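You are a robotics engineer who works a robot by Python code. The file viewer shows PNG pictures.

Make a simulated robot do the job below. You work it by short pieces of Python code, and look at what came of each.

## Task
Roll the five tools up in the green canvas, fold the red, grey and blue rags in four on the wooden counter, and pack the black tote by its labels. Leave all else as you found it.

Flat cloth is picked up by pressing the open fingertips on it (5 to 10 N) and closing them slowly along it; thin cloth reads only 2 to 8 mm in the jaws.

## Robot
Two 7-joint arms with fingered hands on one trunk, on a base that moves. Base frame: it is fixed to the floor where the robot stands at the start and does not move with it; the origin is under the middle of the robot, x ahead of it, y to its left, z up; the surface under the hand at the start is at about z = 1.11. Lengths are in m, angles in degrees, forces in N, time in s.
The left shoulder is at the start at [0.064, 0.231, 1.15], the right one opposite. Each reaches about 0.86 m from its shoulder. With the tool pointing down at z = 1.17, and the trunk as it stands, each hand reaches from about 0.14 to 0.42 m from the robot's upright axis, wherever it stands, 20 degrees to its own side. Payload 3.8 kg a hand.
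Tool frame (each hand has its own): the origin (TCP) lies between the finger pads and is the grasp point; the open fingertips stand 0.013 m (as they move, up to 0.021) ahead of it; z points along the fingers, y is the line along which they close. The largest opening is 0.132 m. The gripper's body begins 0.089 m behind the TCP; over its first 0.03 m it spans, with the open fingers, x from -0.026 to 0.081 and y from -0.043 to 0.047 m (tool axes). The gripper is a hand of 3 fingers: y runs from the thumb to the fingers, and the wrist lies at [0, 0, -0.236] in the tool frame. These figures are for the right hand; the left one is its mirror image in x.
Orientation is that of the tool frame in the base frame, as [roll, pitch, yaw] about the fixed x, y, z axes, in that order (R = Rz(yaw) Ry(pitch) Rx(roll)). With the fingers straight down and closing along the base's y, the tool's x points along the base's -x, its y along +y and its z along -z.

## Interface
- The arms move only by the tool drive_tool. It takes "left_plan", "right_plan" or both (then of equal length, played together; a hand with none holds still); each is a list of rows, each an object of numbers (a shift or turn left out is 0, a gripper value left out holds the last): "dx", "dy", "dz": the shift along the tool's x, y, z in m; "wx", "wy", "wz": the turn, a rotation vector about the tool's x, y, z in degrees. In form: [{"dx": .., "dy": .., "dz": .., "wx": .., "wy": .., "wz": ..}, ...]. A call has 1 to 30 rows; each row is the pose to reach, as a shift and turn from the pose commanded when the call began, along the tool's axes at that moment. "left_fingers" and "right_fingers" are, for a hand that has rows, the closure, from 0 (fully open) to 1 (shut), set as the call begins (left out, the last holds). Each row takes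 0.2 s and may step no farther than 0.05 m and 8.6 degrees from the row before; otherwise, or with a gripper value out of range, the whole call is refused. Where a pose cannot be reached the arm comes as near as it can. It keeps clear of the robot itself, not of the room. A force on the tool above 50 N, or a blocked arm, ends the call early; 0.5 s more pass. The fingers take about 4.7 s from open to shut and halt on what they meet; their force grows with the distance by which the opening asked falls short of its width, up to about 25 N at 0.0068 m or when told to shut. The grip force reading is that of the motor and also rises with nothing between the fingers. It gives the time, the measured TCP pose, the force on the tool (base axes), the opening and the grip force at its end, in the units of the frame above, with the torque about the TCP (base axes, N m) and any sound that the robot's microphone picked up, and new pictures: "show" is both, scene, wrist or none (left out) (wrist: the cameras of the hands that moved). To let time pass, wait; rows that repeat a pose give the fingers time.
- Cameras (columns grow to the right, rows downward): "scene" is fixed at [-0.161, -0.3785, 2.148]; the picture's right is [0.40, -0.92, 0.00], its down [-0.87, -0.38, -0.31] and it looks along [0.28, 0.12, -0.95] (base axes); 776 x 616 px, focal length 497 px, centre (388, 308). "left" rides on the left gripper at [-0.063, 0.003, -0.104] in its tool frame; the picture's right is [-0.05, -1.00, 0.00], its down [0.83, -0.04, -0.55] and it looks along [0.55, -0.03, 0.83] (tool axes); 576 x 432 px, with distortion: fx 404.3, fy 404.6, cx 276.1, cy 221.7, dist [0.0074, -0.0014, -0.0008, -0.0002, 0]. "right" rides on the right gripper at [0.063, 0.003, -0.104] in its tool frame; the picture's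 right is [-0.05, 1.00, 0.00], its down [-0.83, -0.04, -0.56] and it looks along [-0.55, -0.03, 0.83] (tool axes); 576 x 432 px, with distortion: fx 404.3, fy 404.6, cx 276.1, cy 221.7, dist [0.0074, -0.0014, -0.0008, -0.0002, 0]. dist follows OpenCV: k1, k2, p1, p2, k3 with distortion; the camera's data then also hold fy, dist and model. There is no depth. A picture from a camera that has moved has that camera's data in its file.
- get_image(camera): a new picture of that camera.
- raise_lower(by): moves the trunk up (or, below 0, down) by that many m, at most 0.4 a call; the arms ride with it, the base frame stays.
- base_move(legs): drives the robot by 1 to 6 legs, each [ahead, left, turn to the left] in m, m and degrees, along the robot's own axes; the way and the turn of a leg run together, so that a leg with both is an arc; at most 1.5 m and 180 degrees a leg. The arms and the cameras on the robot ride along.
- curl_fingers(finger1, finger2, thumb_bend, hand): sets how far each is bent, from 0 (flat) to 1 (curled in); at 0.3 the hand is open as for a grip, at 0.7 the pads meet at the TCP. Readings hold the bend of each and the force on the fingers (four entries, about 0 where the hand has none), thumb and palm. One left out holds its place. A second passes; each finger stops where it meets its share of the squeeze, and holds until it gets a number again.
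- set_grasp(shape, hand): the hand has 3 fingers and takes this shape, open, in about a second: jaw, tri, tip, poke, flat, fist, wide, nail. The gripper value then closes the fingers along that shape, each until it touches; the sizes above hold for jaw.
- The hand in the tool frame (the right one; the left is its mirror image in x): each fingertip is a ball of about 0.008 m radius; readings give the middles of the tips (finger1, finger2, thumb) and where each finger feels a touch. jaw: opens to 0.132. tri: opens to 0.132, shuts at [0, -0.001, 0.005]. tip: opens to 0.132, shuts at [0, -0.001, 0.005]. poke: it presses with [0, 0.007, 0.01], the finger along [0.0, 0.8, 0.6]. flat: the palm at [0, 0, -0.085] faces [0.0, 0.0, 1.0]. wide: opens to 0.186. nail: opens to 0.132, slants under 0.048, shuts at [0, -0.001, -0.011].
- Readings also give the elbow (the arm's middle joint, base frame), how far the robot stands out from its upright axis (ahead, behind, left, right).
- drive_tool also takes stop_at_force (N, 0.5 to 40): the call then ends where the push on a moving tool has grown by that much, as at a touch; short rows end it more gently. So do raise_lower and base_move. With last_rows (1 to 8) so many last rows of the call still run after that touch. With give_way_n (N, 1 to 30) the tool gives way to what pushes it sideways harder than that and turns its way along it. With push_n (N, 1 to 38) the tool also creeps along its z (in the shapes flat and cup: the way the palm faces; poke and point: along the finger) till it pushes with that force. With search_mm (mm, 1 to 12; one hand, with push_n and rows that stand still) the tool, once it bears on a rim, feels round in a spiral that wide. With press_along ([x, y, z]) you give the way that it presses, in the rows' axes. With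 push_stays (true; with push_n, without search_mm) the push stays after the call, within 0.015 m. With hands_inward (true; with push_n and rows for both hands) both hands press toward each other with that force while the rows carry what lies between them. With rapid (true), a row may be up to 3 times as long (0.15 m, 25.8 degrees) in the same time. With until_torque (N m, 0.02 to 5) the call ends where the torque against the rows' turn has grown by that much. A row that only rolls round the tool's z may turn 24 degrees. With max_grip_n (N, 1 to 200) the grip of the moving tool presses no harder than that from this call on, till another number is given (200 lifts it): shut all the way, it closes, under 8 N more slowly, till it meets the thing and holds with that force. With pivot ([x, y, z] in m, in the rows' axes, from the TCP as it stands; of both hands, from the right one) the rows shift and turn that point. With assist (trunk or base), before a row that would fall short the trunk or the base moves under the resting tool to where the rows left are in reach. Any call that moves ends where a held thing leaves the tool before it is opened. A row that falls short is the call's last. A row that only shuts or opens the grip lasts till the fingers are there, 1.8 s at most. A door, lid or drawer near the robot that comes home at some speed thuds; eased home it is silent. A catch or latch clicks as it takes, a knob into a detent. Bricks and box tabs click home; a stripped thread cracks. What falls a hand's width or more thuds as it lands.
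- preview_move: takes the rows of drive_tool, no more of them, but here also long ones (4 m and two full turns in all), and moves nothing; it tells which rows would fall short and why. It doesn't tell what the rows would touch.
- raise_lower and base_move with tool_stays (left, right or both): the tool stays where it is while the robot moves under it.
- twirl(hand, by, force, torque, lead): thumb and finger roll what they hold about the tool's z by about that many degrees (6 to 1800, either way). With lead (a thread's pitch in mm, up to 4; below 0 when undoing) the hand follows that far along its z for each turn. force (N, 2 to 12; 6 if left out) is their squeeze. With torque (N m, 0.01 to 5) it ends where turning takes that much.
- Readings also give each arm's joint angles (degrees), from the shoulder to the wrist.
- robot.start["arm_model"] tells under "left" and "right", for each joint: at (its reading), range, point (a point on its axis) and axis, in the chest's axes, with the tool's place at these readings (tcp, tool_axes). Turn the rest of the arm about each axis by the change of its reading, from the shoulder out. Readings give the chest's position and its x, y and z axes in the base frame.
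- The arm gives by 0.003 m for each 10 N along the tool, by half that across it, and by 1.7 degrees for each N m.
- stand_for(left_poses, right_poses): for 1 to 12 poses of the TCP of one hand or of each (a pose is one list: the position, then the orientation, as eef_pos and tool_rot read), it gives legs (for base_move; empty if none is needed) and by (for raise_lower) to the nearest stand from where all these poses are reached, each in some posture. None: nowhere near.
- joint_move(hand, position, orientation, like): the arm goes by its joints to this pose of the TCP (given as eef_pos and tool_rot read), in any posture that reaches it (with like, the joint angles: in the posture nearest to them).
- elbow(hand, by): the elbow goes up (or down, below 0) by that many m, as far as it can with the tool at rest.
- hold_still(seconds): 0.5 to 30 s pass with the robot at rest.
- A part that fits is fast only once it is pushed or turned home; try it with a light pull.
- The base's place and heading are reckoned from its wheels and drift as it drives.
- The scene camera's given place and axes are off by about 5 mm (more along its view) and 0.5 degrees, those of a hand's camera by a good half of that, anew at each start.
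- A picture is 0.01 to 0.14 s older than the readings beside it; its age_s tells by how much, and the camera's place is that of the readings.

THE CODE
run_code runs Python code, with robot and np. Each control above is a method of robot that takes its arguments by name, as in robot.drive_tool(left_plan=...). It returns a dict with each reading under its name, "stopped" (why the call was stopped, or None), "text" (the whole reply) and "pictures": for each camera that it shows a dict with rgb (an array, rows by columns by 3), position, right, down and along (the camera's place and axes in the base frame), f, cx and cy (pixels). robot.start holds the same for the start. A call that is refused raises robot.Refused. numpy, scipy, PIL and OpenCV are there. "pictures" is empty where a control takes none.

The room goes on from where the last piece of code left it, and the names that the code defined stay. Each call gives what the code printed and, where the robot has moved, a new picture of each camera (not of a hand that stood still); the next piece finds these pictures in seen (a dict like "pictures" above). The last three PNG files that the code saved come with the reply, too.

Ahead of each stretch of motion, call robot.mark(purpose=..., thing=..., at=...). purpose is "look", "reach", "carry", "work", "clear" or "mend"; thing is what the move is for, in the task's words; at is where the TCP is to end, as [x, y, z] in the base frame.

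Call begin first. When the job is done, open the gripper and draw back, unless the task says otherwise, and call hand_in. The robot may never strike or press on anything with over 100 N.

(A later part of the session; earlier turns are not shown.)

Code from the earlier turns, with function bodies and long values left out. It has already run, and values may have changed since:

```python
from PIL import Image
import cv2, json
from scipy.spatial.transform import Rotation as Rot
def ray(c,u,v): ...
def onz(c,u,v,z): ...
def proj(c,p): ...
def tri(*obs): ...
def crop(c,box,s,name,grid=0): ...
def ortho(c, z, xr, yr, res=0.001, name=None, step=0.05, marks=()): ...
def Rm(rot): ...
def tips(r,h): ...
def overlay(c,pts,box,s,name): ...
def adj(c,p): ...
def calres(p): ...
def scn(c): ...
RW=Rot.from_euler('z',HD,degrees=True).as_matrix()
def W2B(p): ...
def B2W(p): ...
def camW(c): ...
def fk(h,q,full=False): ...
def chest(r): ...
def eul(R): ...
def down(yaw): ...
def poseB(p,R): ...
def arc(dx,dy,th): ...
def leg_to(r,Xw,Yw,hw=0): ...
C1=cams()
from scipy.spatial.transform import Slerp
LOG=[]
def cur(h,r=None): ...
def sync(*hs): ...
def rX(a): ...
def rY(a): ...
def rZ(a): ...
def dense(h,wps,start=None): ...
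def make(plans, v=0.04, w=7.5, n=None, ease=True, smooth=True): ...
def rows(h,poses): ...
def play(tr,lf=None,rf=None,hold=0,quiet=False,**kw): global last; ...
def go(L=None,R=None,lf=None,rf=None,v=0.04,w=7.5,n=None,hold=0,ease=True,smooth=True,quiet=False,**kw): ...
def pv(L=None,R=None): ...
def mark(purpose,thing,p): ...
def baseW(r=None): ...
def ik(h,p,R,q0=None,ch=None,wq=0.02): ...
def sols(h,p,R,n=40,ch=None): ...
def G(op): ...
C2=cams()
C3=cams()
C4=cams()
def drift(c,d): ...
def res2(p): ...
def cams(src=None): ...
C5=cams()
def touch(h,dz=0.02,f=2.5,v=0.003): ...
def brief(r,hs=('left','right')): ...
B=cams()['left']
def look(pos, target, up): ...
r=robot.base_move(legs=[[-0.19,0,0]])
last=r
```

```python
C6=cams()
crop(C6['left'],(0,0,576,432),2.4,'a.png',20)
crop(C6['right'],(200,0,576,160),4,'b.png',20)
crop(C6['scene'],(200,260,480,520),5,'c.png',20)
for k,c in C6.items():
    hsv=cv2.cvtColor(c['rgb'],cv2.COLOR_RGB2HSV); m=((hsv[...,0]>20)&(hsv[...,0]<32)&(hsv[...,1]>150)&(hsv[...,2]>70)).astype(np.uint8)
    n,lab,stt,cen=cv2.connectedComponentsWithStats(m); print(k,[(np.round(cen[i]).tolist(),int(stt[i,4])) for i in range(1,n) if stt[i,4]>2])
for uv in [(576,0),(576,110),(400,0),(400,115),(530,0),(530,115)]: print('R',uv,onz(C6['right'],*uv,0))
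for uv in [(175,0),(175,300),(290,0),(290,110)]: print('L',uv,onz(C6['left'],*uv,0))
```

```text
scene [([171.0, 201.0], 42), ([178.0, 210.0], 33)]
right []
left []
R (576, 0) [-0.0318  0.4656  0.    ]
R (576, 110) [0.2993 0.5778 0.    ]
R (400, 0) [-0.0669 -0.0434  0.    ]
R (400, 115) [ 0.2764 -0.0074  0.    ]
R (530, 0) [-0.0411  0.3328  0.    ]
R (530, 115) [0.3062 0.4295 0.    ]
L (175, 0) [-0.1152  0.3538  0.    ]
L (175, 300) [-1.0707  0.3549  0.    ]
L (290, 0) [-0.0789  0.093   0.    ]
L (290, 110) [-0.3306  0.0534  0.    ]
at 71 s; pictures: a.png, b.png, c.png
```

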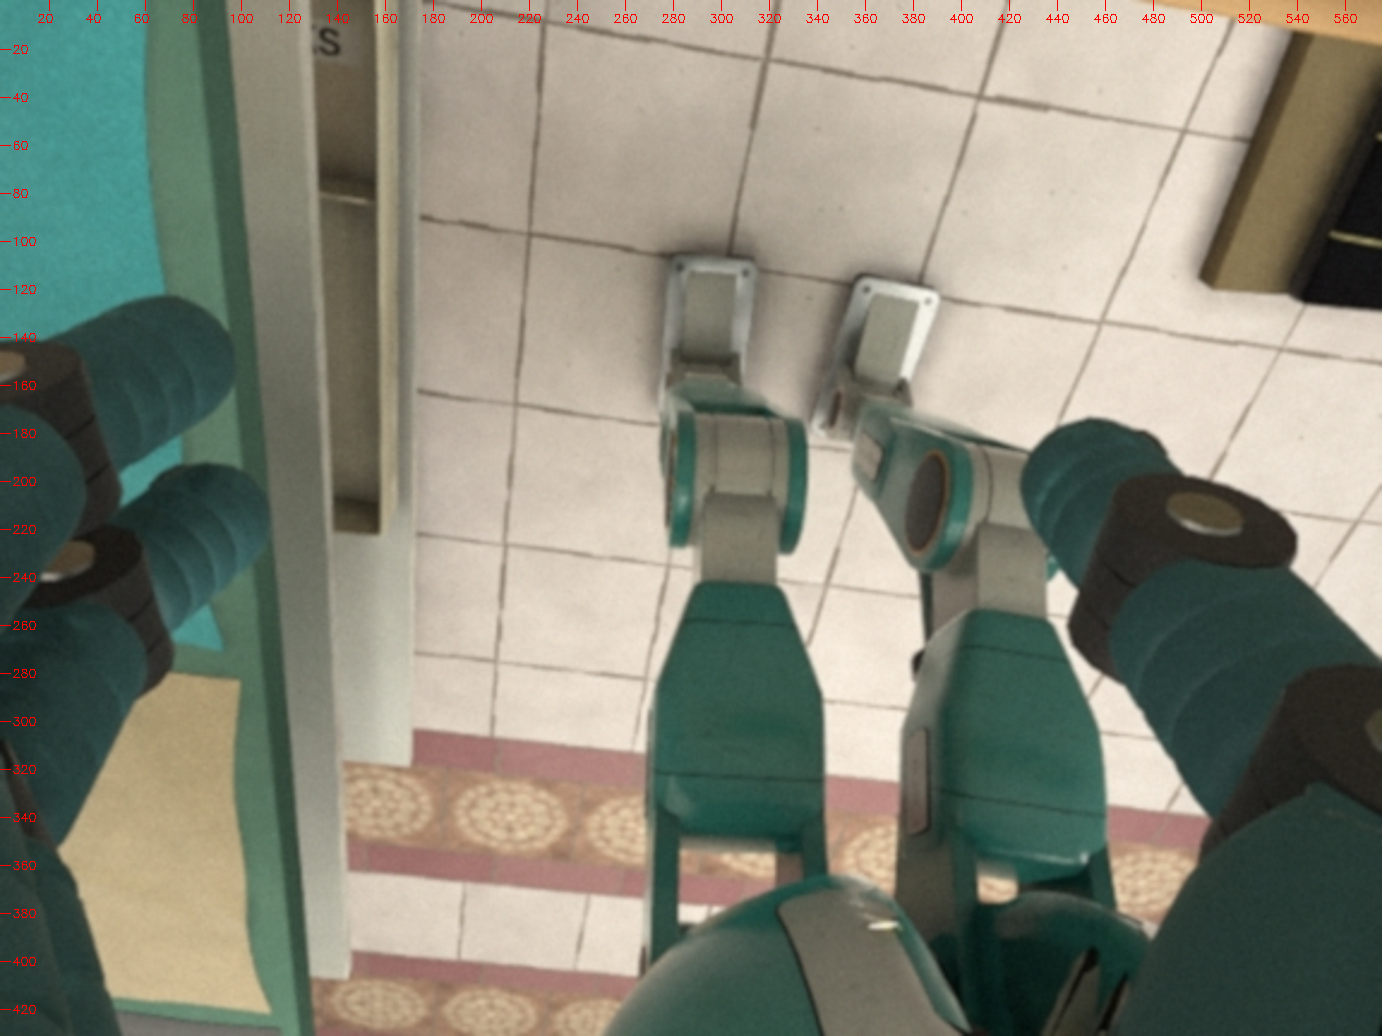

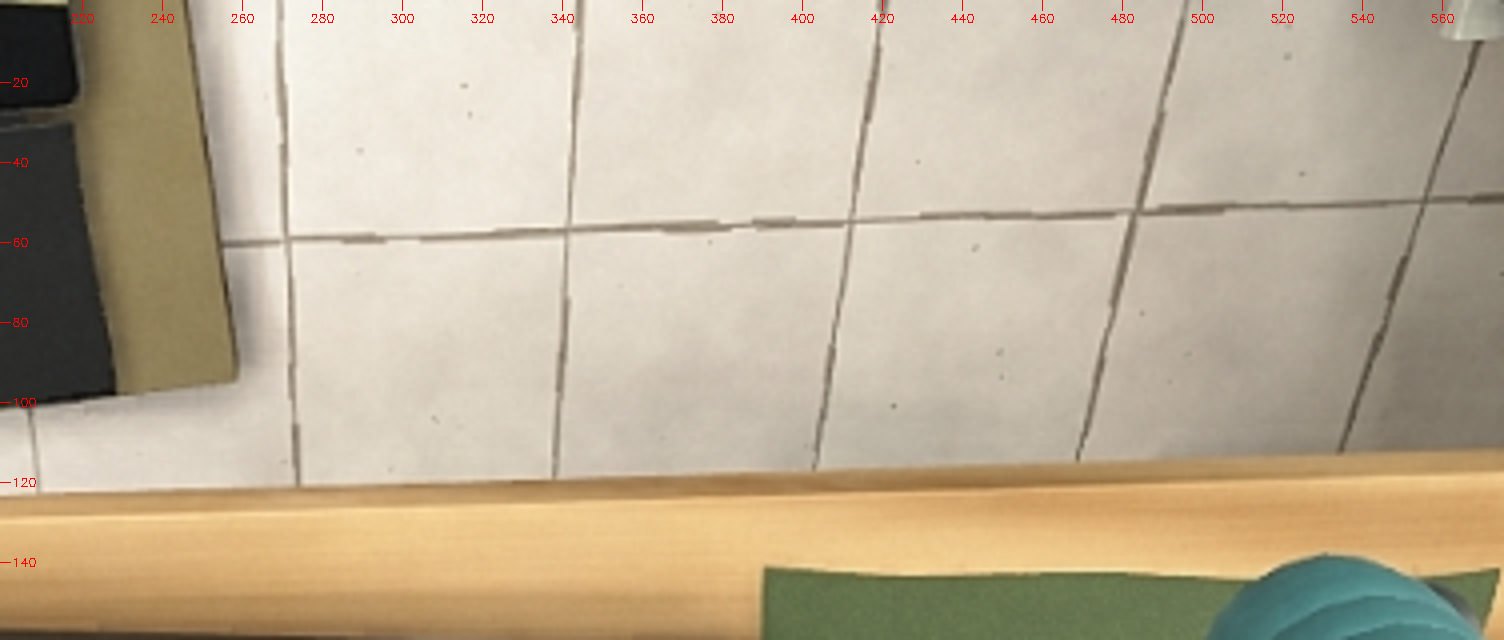

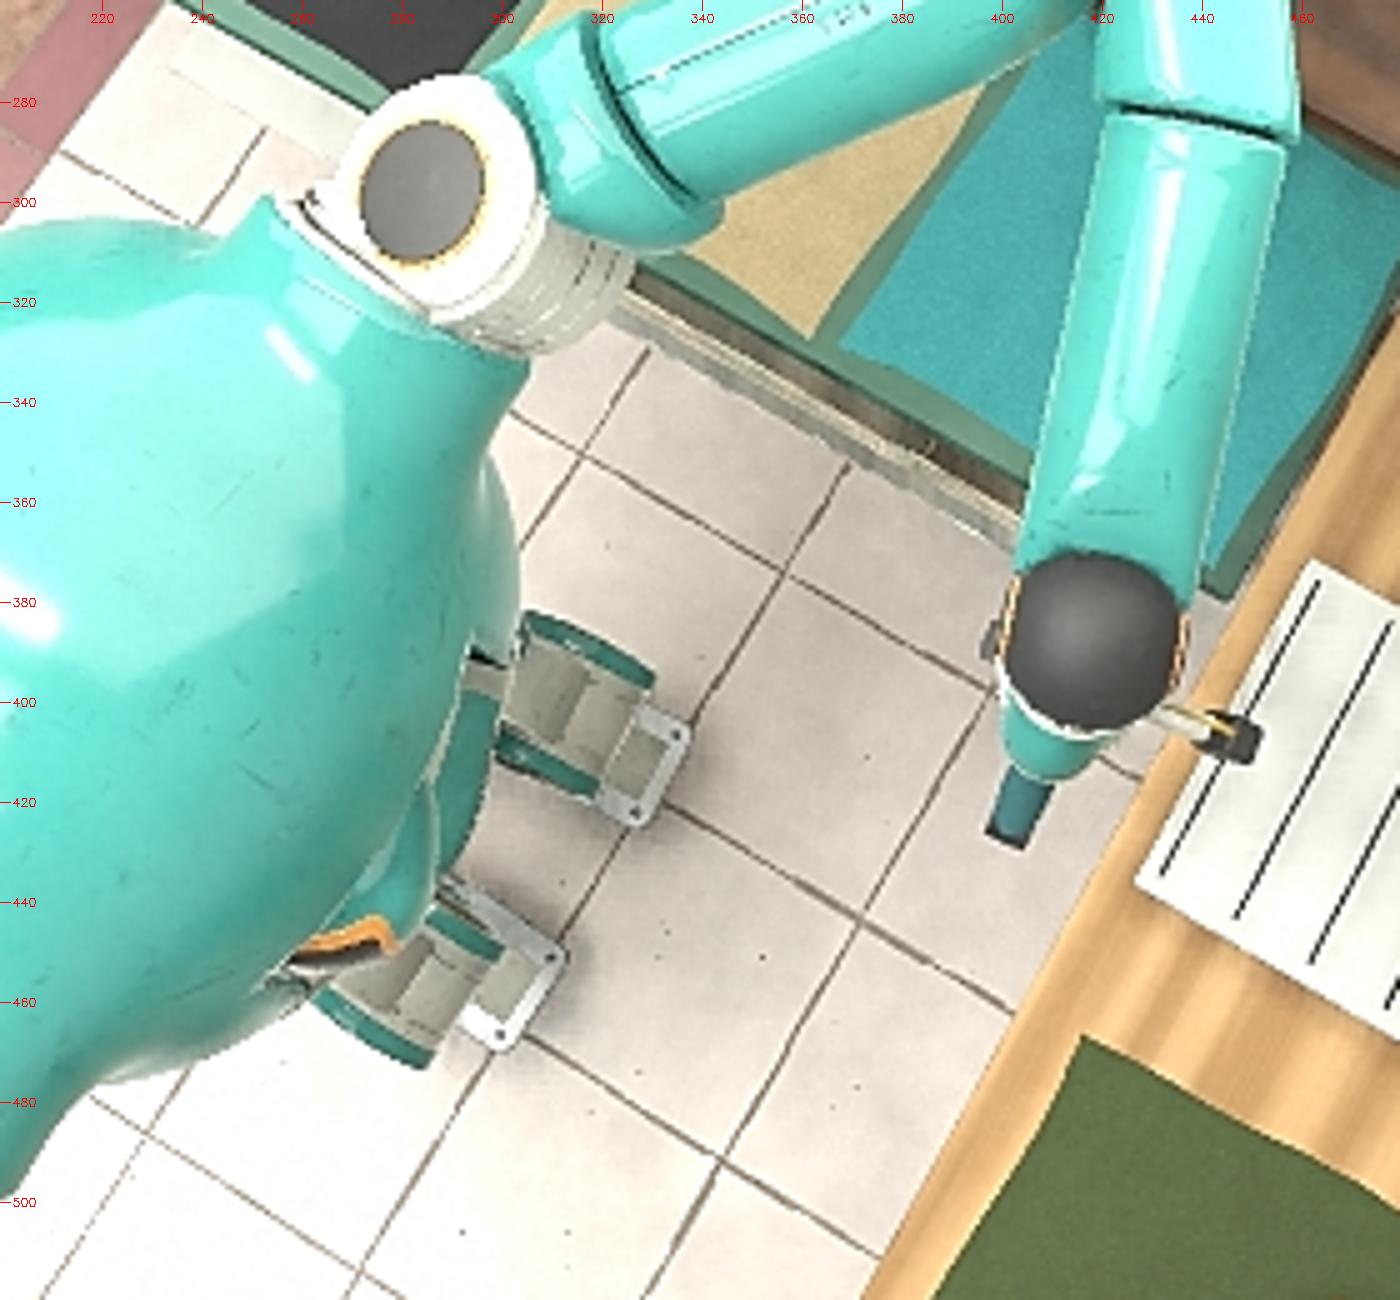

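```python
def dif(a,b):
    a=cv2.GaussianBlur(a.astype(np.float32),(0,0),0.8); b=cv2.GaussianBlur(b.astype(np.float32),(0,0),0.8)
    return np.clip(np.abs(a-b)*3,0,255).astype(np.uint8)
ref=C2['scene']['rgb']
D=[dif(C['scene']['rgb'],ref) for C in (C3,C4,C5)]+[dif(C6['scene']['rgb'],C1['scene']['rgb'])]
Image.fromarray(np.vstack([np.hstack(D[:2]),np.hstack(D[2:])])).save('a.png')
crop(C6['scene'],(0,100,300,616),2.6,'b.png',20)
for r_ in LOG[1:5]: print([k for k in r_ if not k.startswith(('left','right'))], r_['text'][-300:])
```

```text
['stopped', 'text', 'time_s', 'trunk travel left (down, up)', 'robot x, y, heading', 'stands out', 'chest position', 'chest axes', 'pictures', 'bad'] ut the tool's z of: [200.0, -160.0]
trunk travel left (down, up): [-0.422, 0.059]
robot x, y, heading: [-0.1843, -0.1749, -96.8]
stands out: [0.61, 0.28, 0.41, 0.54]
chest position: [-0.1874, -0.2002, 1.1252]
chest axes: [[-0.1128, -0.93, -0.3499], [0.9927, -0.1204, 0.0], [-0.0421, -0.3473, 0.9368]]
['stopped', 'text', 'time_s', 'trunk travel left (down, up)', 'robot x, y, heading', 'stands out', 'chest position', 'chest axes', 'stopped in row 3 (left hand)', 'pictures', 'bad'] ]
chest position: [-0.1875, -0.2002, 1.1251]
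chest axes: [[-0.1128, -0.9299, -0.35], [0.9927, -0.1204, 0.0001], [-0.0422, -0.3474, 0.9368]]
stopped in row 3 (left hand): the force on the tool changed by as much as was asked; the commanded pose now lies on the row's line, as far along as the tool got
['stopped', 'text', 'time_s', 'trunk travel left (down, up)', 'robot x, y, heading', 'stands out', 'chest position', 'chest axes', 'pictures', 'bad'] out the tool's z of: [200.0, -160.0]
trunk travel left (down, up): [-0.422, 0.059]
robot x, y, heading: [-0.1843, -0.1749, -96.8]
stands out: [0.6, 0.28, 0.41, 0.54]
chest position: [-0.1874, -0.2002, 1.1251]
chest axes: [[-0.1128, -0.93, -0.3499], [0.9927, -0.1204, 0.0], [-0.0421, -0.3473, 0.9368]]
['stopped', 'text', 'time_s', 'trunk travel left (down, up)', 'robot x, y, heading', 'stands out', 'chest position', 'chest axes', 'pictures', 'bad'] out the tool's z of: [200.0, -160.0]
trunk travel left (down, up): [-0.422, 0.059]
robot x, y, heading: [-0.1843, -0.1749, -96.8]
stands out: [0.6, 0.28, 0.41, 0.54]
chest position: [-0.1874, -0.2001, 1.1252]
chest axes: [[-0.1128, -0.93, -0.3498], [0.9927, -0.1204, 0.0], [-0.0421, -0.3472, 0.9368]]
at 71 s; pictures: a.png, b.png
```

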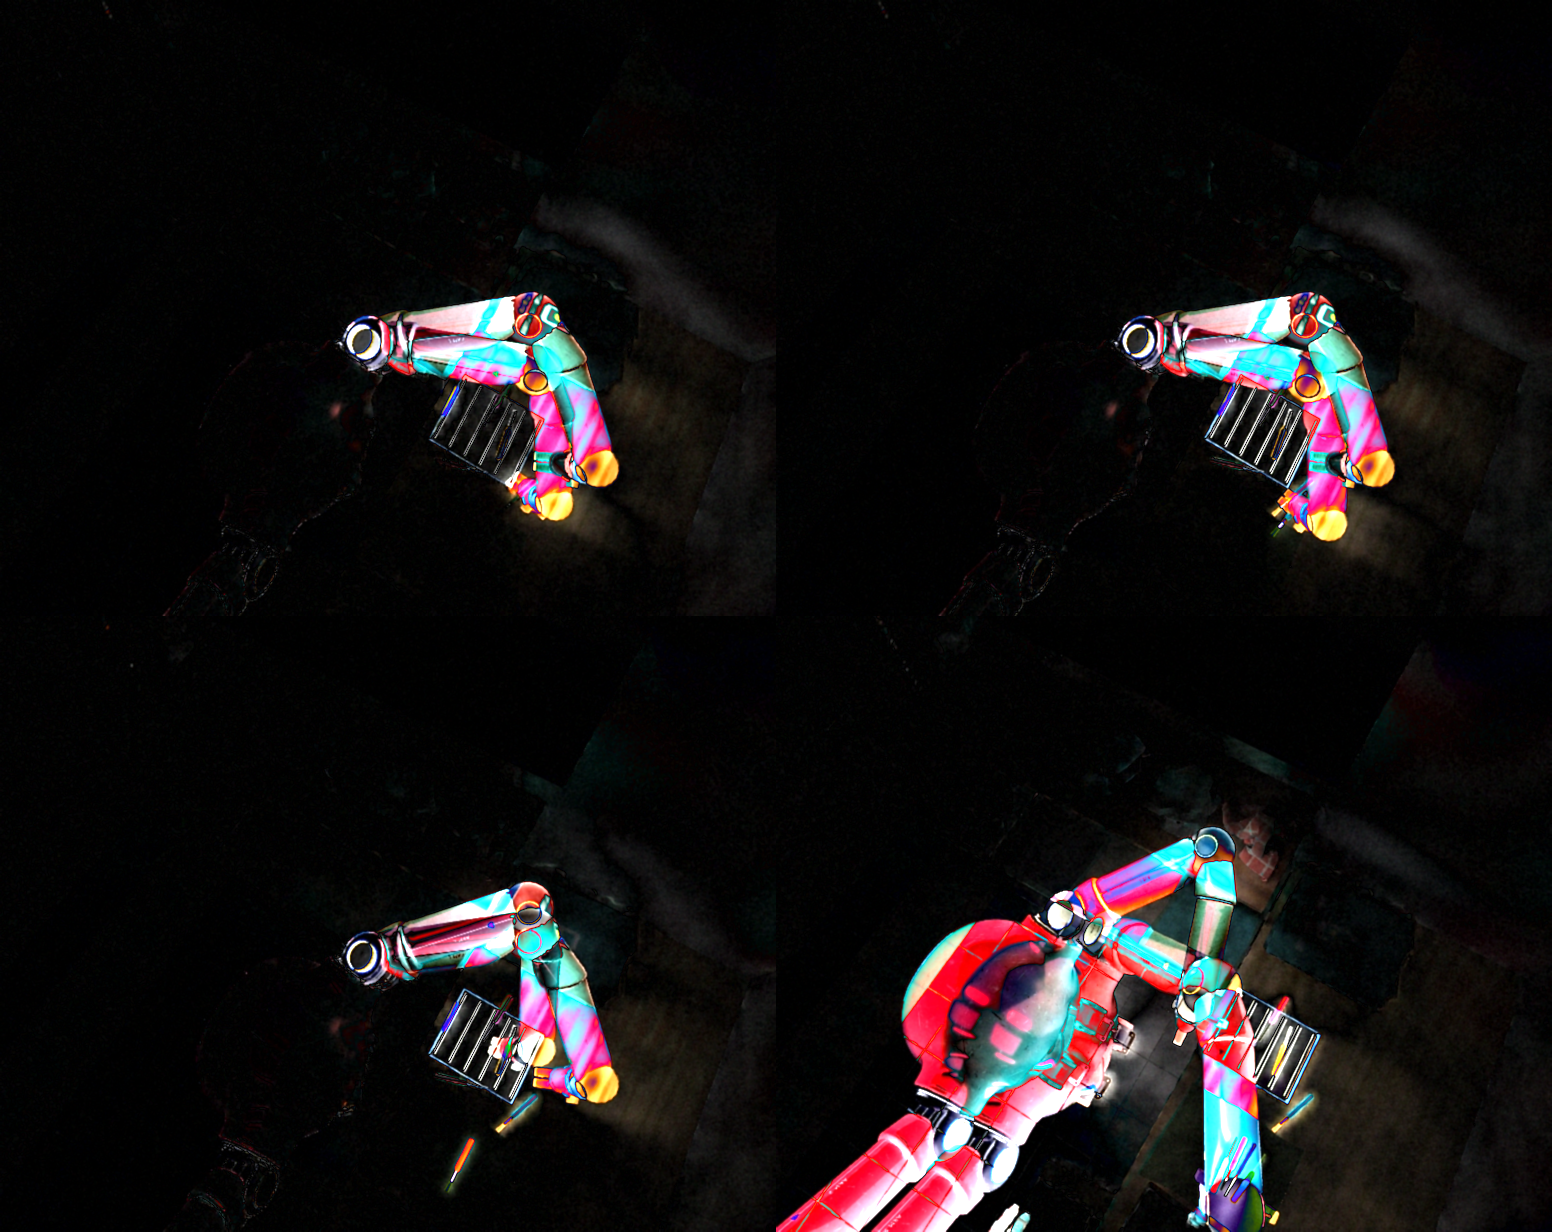

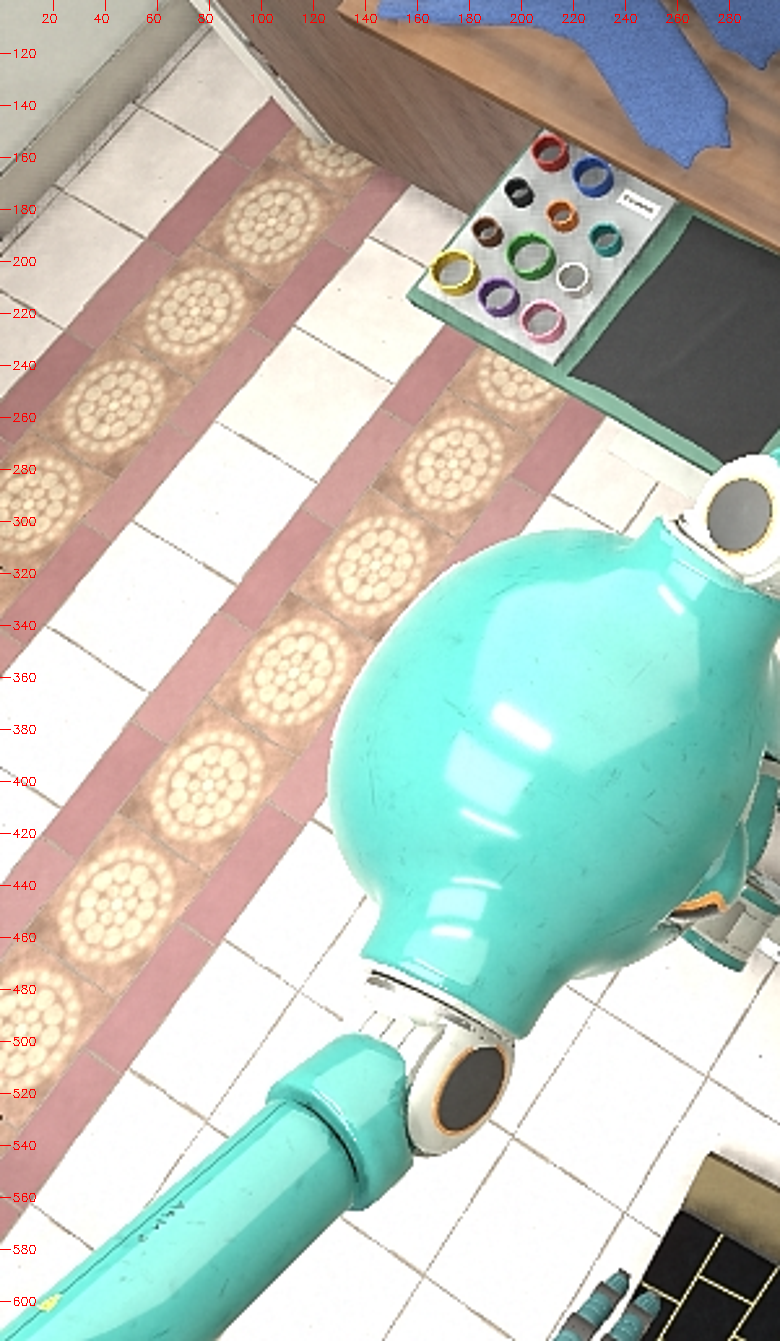

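```python
print('low shelf corner',tri((C6['left'],171,318),(C6['scene'],233.5,273)))
print('tray corner',tri((C6['left'],159,222),(C5['scene'],314.5,312)))
print('table corner',tri((C6['left'],99.5,283),(C6['scene'],362,327)))
print('low shelf corner2',tri((C6['right'],560,9),(C5['scene'],424.5,382.5)))
print(onz(C6['scene'],445,380,0.80),onz(C6['scene'],156,214,0.80))
crop(C1['left'],(0,60,200,432),3.2,'a.png',20)
crop(C5['scene'],(300,290,470,420),8,'b.png',10)
```

```text
low shelf corner (array([-0.9959,  0.3325,  0.1523]), [0.003491770523375194, 0.0034917705233750295])
tray corner (array([-0.5816,  0.3446,  0.2212]), [0.003650527158034053, 0.0036505271580340244])
table corner (array([-0.2892,  0.2721,  0.7512]), [0.002352619708691079, 0.0023526197086910098])
low shelf corner2 (array([-0.0495,  0.3131,  0.1913]), [0.01091205388882448, 0.010912053888824469])
[-0.0096  0.2435  0.8   ] [-0.9976  0.2534  0.8   ]
at 71 s; pictures: a.png, b.png
```

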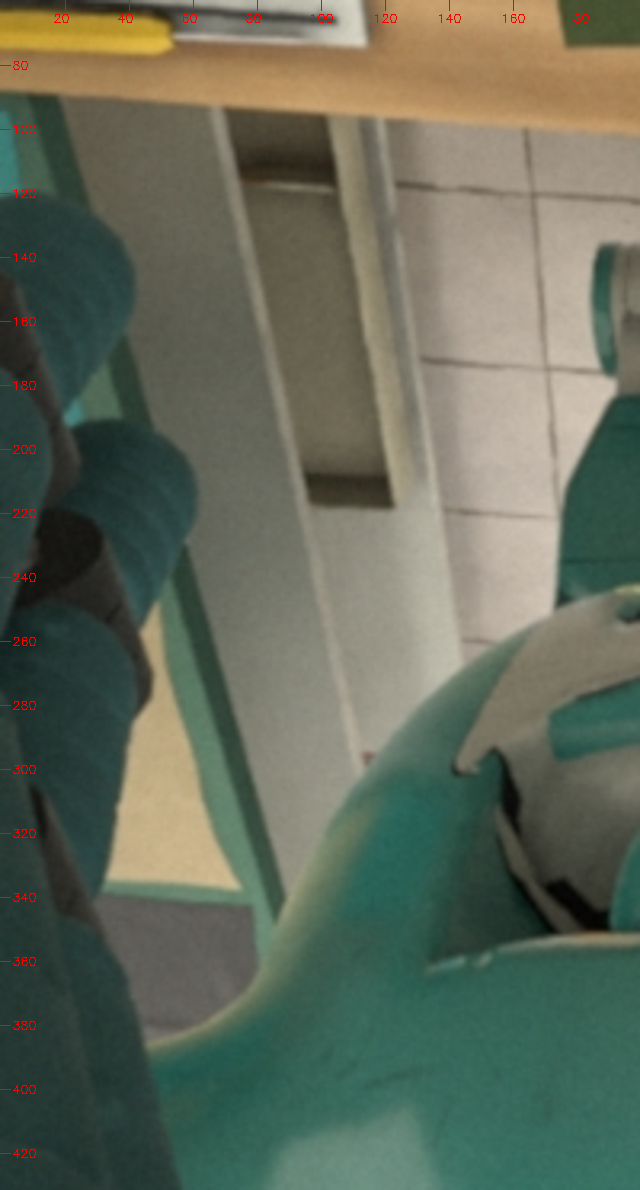

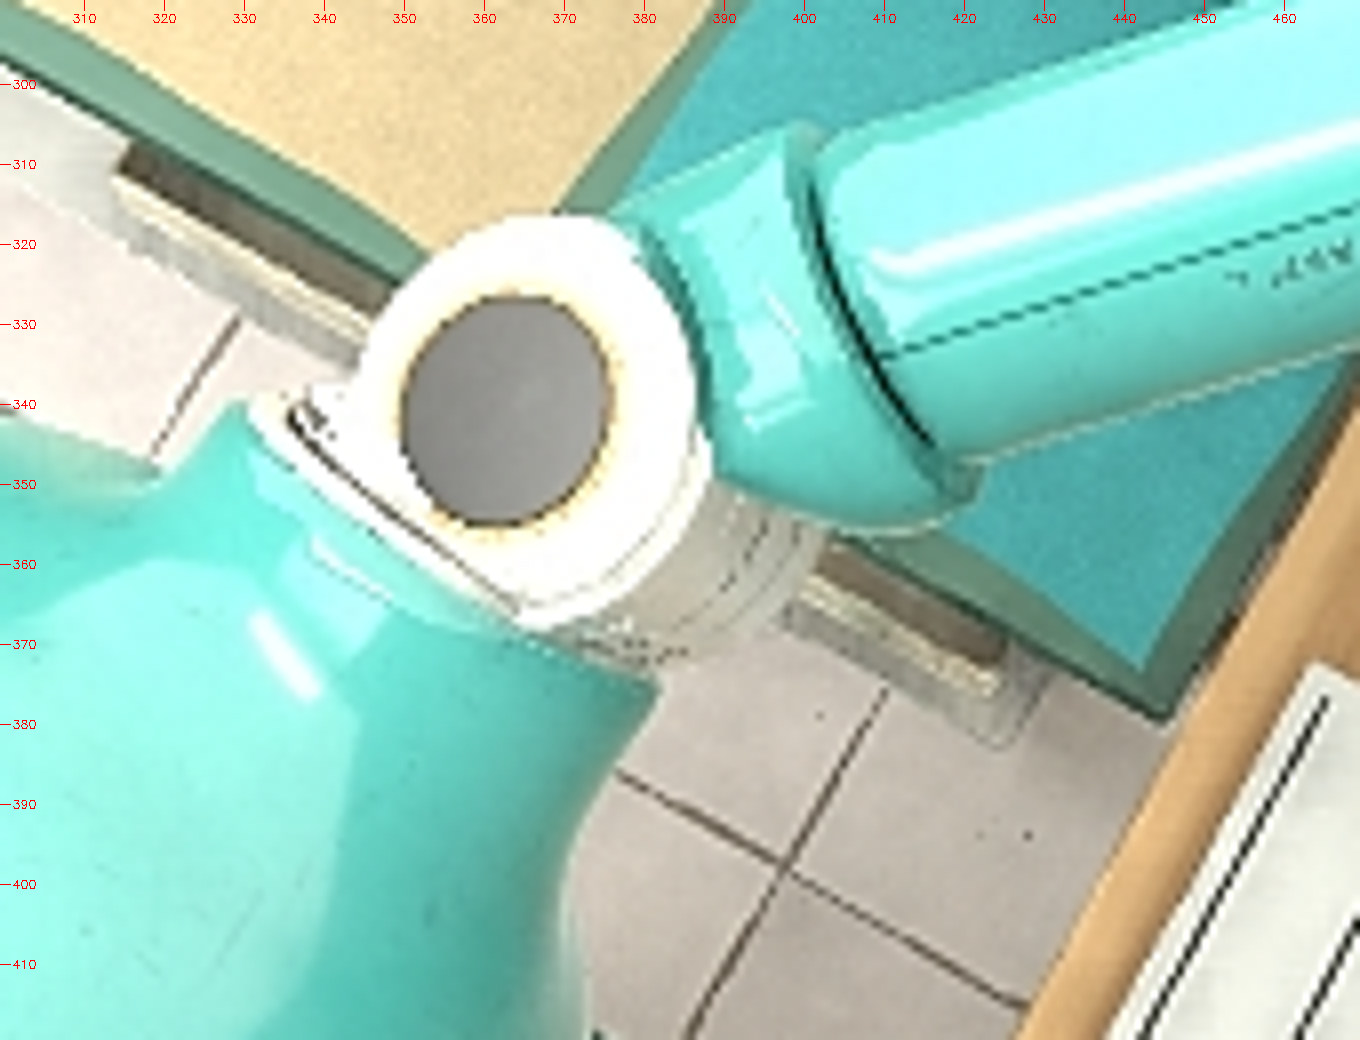

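```python
def aim(az,el,h='right',under=True):
    # tool frame whose camera looks at azimuth az, elevation el (camera on the lower side)
    e=np.radians(el-33.5 if under else el+33.5); a=np.radians(az)
    z=np.array([np.cos(e)*np.cos(a),np.cos(e)*np.sin(a),np.sin(e)]); up=np.array([-np.sin(e)*np.cos(a),-np.sin(e)*np.sin(a),np.cos(e)])
    camside=-up if under else up
    x=camside if h=='right' else -camside
    return np.stack([x,np.cross(z,x),z],1)
Rl=aim(62,-26); print(Rl)
for p,R in [((-0.20,-0.42,0.92),down(160)),((-0.22,-0.36,0.46),Rl)]:
    print(p)
    for m,q,e in sols('right',p,R,25)[:5]: print('  ',round(m),np.round(q).astype(int),np.round(e,2))
print(onz(C6['right'],259,95,0),onz(C6['left'],503,120,0),onz(C6['scene'],273,543,0),tri((C6['left'],503,120),(C6['scene'],273,543)))
```

```text
[[-0.4045 -0.8829  0.2383]
 [-0.7608  0.4695  0.4481]
 [-0.5075 -0.     -0.8616]]
(-0.2, -0.42, 0.92)
(-0.22, -0.36, 0.46)
   58 [ 11  57 -56  86 -93  10  23] [-0.39 -0.56  0.92]
   58 [ 21  61 -73  86 -46   0 -15] [-0.35 -0.57  0.93]
   58 [ 21  61 -74  86  -2   0 -59] [-0.35 -0.57  0.93]
   55 [  -5   37  -18   85 -109   37   10] [-0.49 -0.5   0.87]
   38 [  43   61 -109   86  -82  -19   39] [-0.27 -0.56  0.95]
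[ 0.1782 -0.4763 -0.    ] [-0.2802 -0.5158  0.    ] [-0.2767 -0.502   0.    ] (array([-0.2722, -0.4951,  0.0329]), [0.0010048850675164782, 0.0010048850675164129])
at 71 s; pictures: none, as the robot has not moved
```

```python
def fkW(h,q,ch=None):
    cp,cR=ch or chest(last); cp=B2W(cp); cR=RW.T@cR
    T,A,pts,_=fk(h,q,True); return cp+cR@T,cR@A,cp+pts@cR.T
q0=np.array(last['right_joint angles'])
for tgt,qs in [((-0.24,-0.38,0.47),[11,57,-56,86,-93,10,23]),((-0.24,-0.38,0.47),[-5,37,-18,85,-109,37,10])]:
    q1,e,pts=ik('right',tgt,Rl,qs); print(np.round(q1),e)
    p0=cur('right')[0]; d=np.array(tgt)-p0; d/=np.linalg.norm(d)
    for s in np.linspace(0,1,9):
        T,A,pts=fkW('right',q0+(q1-q0)*s); off=(T-p0)-d*((T-p0)@d)
        print('  ',T.round(2),round(float(np.linalg.norm(off)),2),'wrist',pts[5].round(2),'elb',pts[3].round(2))
```

```text
[  5.  59. -50.  88. -85.  12.  11.] 0.024214323471280084
   [-0.14 -0.4   1.23] 0.0 wrist [-0.14 -0.4   1.47] elb [-0.39 -0.53  1.36]
   [-0.07 -0.43  1.16] 0.09 wrist [-0.08 -0.47  1.4 ] elb [-0.36 -0.56  1.32]
   [-0.02 -0.47  1.08] 0.16 wrist [-0.04 -0.54  1.3 ] elb [-0.34 -0.59  1.27]
   [ 0.01 -0.49  0.97] 0.21 wrist [-0.03 -0.58  1.19] elb [-0.32 -0.61  1.21]
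   [ 0.01 -0.51  0.85] 0.23 wrist [-0.04 -0.6   1.06] elb [-0.32 -0.62  1.15]
   [-0.02 -0.51  0.73] 0.22 wrist [-0.07 -0.61  0.94] elb [-0.33 -0.63  1.09]
   [-0.08 -0.49  0.62] 0.18 wrist [-0.13 -0.59  0.83] elb [-0.35 -0.62  1.03]
   [-0.15 -0.45  0.53] 0.1 wrist [-0.21 -0.55  0.74] elb [-0.38 -0.6   0.98]
   [-0.24 -0.38  0.47] 0.0 wrist [-0.3  -0.49  0.67] elb [-0.42 -0.57  0.93]
[  -9.   39.  -16.   87. -105.   37.    6.] 0.0029793312757232303
   [-0.14 -0.4   1.23] 0.0 wrist [-0.14 -0.4   1.47] elb [-0.39 -0.53  1.36]
   [-0.08 -0.44  1.16] 0.08 wrist [-0.08 -0.47  1.4 ] elb [-0.35 -0.57  1.31]
   [-0.03 -0.47  1.08] 0.15 wrist [-0.04 -0.53  1.3 ] elb [-0.33 -0.6   1.25]
   [-0.   -0.49  0.97] 0.2 wrist [-0.03 -0.58  1.19] elb [-0.32 -0.62  1.17]
   [-0.   -0.51  0.85] 0.22 wrist [-0.04 -0.6   1.07] elb [-0.33 -0.63  1.1 ]
   [-0.03 -0.51  0.74] 0.21 wrist [-0.07 -0.61  0.95] elb [-0.36 -0.62  1.03]
   [-0.09 -0.49  0.63] 0.17 wrist [-0.13 -0.59  0.83] elb [-0.4  -0.59  0.97]
   [-0.16 -0.44  0.54] 0.09 wrist [-0.21 -0.55  0.74] elb [-0.45 -0.56  0.92]
   [-0.24 -0.38  0.47] 0.0 wrist [-0.3  -0.49  0.67] elb [-0.5  -0.51  0.89]
at 71 s; pictures: none, as the robot has not moved
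```

```python
pm=(-0.24,-0.55,0.86); Rm_=Slerp([0,1],Rot.from_matrix([down(140),Rl]))(0.4).as_matrix()
q1,e,pts=ik('right',pm,Rm_,[25,85,-40,115,-70,50,45]); print(np.round(q1),e)
for s in np.linspace(0,1,7):
    T,A,pts=fkW('right',q0+(q1-q0)*s); print('  ',T.round(2),'wrist',pts[5].round(2),'elb',pts[3].round(2))
```

```text
[-37.  57.  56. 130. -90.  90.  39.] 0.015926159732465226
   [-0.14 -0.4   1.23] wrist [-0.14 -0.4   1.47] elb [-0.39 -0.53  1.36]
   [-0.11 -0.42  1.15] wrist [-0.09 -0.43  1.39] elb [-0.34 -0.57  1.31]
   [-0.1  -0.43  1.07] wrist [-0.07 -0.46  1.31] elb [-0.33 -0.6   1.24]
   [-0.11 -0.44  1.  ] wrist [-0.08 -0.5   1.23] elb [-0.35 -0.63  1.17]
   [-0.13 -0.47  0.94] wrist [-0.12 -0.54  1.16] elb [-0.4  -0.63  1.1 ]
   [-0.18 -0.5   0.89] wrist [-0.19 -0.57  1.12] elb [-0.48 -0.62  1.07]
   [-0.24 -0.55  0.86] wrist [-0.27 -0.59  1.09] elb [-0.56 -0.58  1.06]
at 71 s; pictures: none, as the robot has not moved
```

```python
def jm(h,p,R,like=None):
    global last
    pb=poseB(p,R); kw={} if like is None else {'like':[float(x) for x in like]}
    r=robot.joint_move(hand=h,position=pb[:3],orientation=pb[3:],**kw); last=r; LOG.append(r); sync(h); brief(r,[h]); return r
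mark('mend','yellow tool',[-0.24,-0.38,0.47])
q1,e,pts=ik('right',(-0.22,-0.55,0.80),Rm_,[10,80,-30,115,-80,50,35]); print(np.round(q1),e)
r=jm('right',(-0.22,-0.55,0.80),Rm_,q1)
if not r.get('stopped'):
    r=go(R=[((-0.22,-0.45,0.62),Rl),((-0.23,-0.38,0.47),Rl)])
```

```text
[-38.  64.  42. 125. -95.  75.  39.] 0.01307654918282816
t=73.8 
  R p=[-0.2207 -0.5499  0.8003] z=[ 0.11  0.18 -0.98] y=[-0.82  0.58  0.01] F=[-0.2  0.3 -0.6] open=0.1320 grip=0.1 ff=[0.0, 0.0, 0.0, 0.0, 0.0] q=[-38, 63, 42, 125, -95, 76, 39]
t=76.3 
  R p=[-0.2295 -0.3809  0.4689] z=[ 0.24  0.45 -0.86] y=[-0.88  0.47 -0.  ] F=[ 0.5  0.3 -0.6] open=0.1320 grip=0.0 ff=[0.1, 0.0, 0.0, 0.0, 0.0] q=[-9, 32, -8, 86, -110, 45, 3]
at 76 s; pictures: scene, right
```

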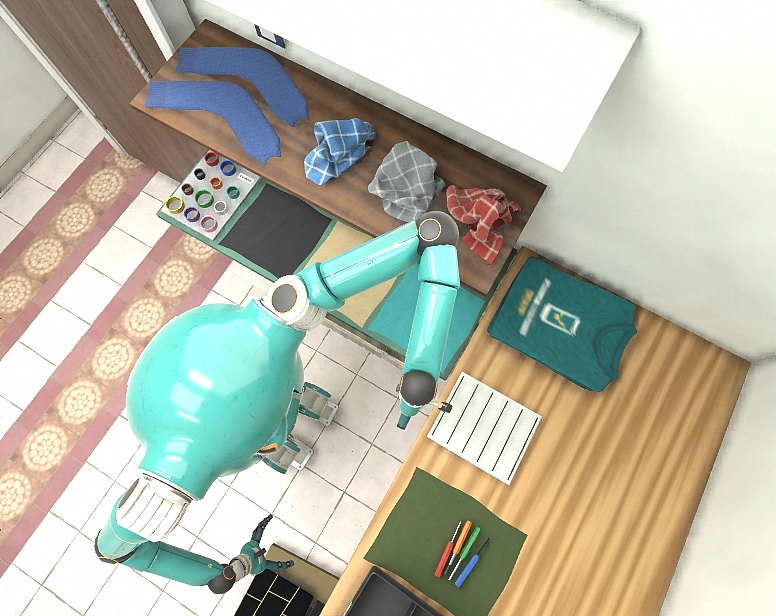

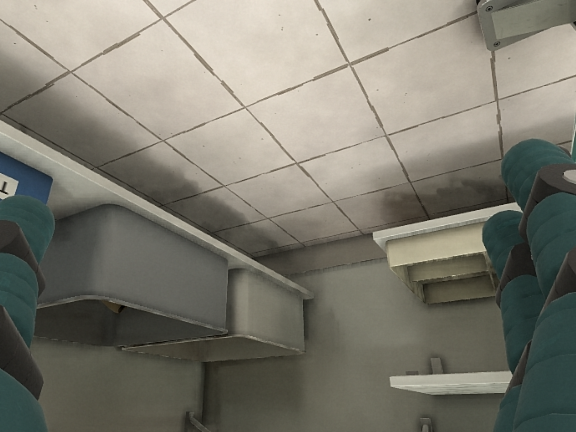

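```python
C7=cams()
a=(np.clip((C7['right']['rgb']/255.)**0.6,0,1)*255).astype(np.uint8)[::-1,::-1]
Image.fromarray(a).resize((1440,1080),Image.BICUBIC).save('a.png')
_=ortho(C7['right'],0.0,(-0.6,0.75),(-0.4,0.8),0.0013,'b.png',0.1)
crop(C7['scene'],(60,420,340,616),5,'c.png',20)
```

```text
at 76 s; pictures: a.png, b.png, c.png
```

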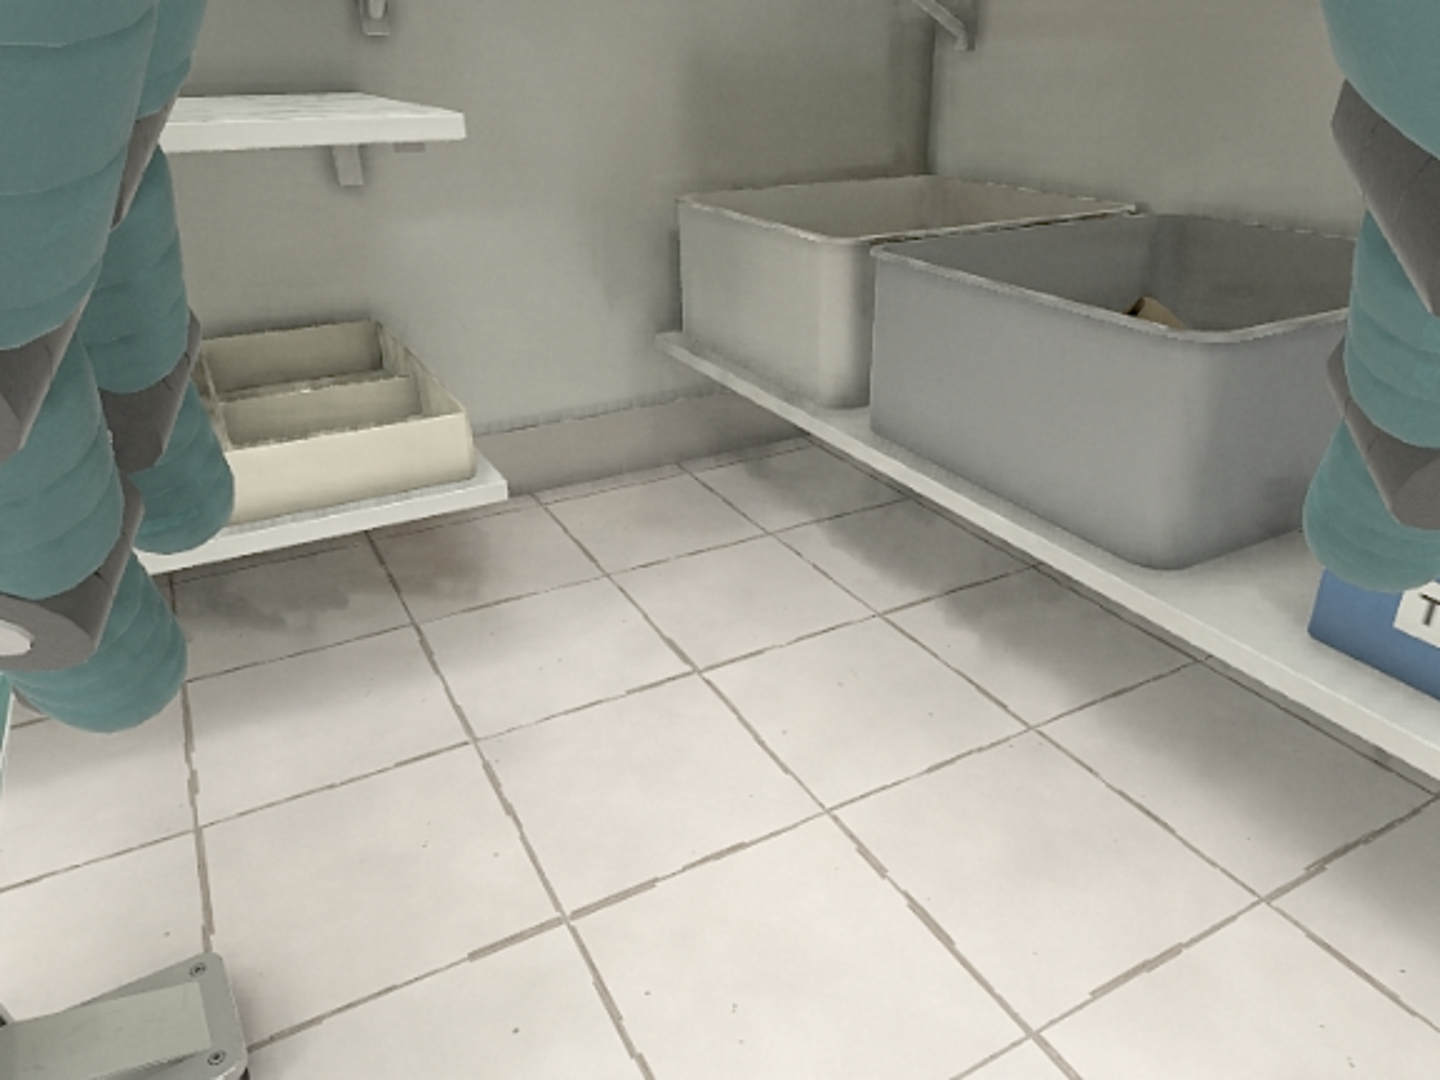

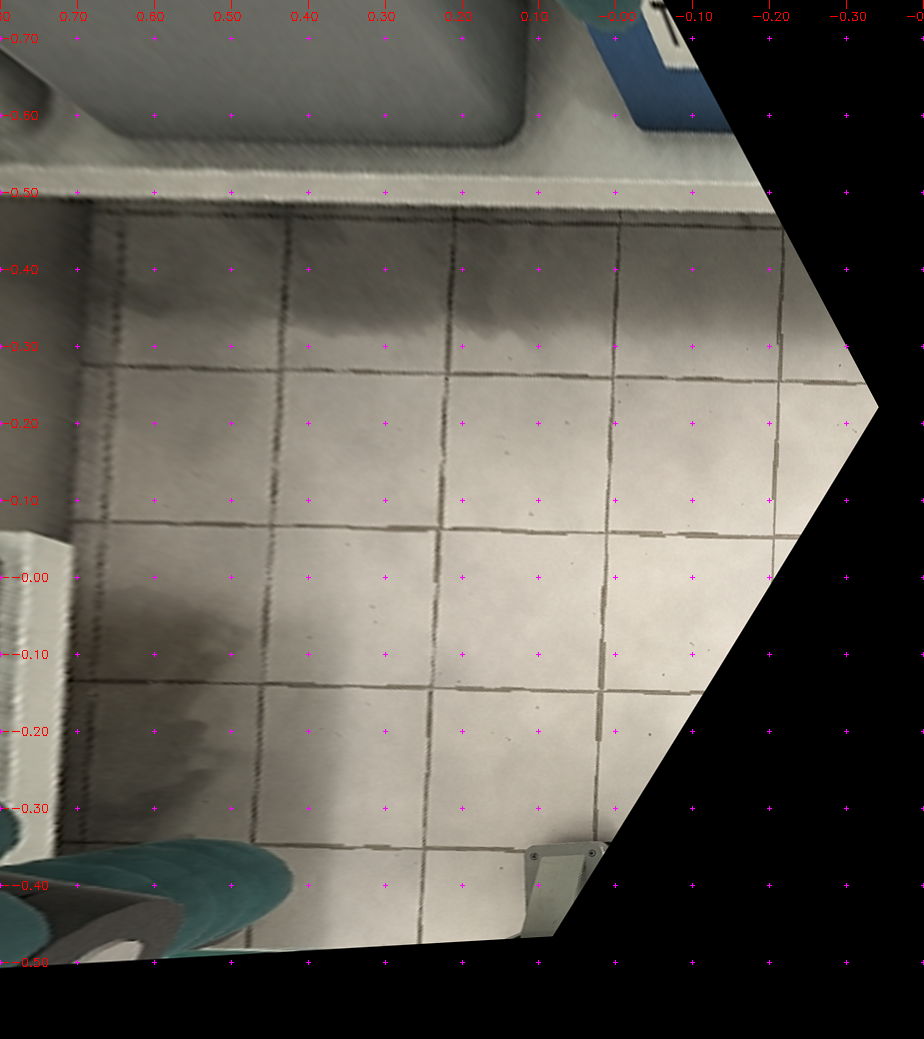

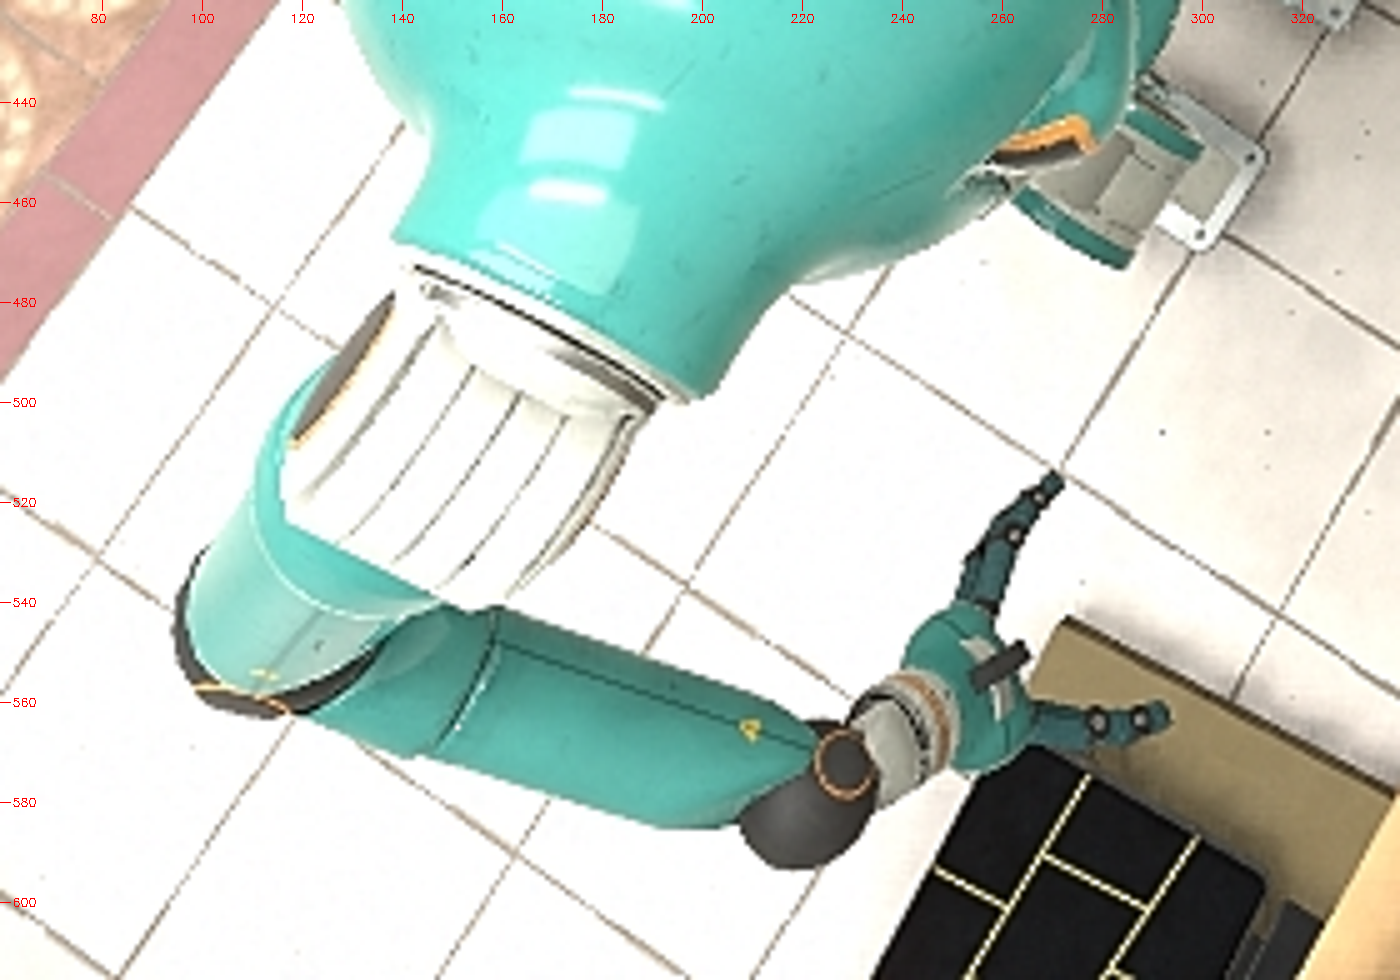

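```python
R2=aim(125,-30)
q,e,pts=ik('right',(-0.27,-0.38,0.45),R2); print(np.round(q),e,pts[5].round(2),pts[3].round(2))
mark('mend','yellow tool',[-0.27,-0.38,0.45])
r=go(R=[((-0.27,-0.38,0.45),R2)])
a=(np.clip((robot.get_image(camera='right')['pictures']['right']['rgb']/255.)**0.7,0,1)*255).astype(np.uint8)[::-1,::-1]
Image.fromarray(a).resize((1440,1080),Image.BICUBIC).save('a.png')
```

```text
[   6.   42.  -26.   79. -115.   63.  -34.] 0.010437019820658438 [-0.21 -0.47  0.66] [-0.42 -0.51  0.87]
t=78.8 
  R p=[-0.2703 -0.381   0.4496] z=[-0.26  0.36 -0.89] y=[-0.82 -0.58  0.  ] F=[ 0.5  0.8 -0.3] open=0.1320 grip=0.2 ff=[0.0, 0.0, 0.1, 0.0, 0.0] q=[7, 42, -27, 79, -114, 62, -34]
at 79 s; pictures: scene, right, a.png
```

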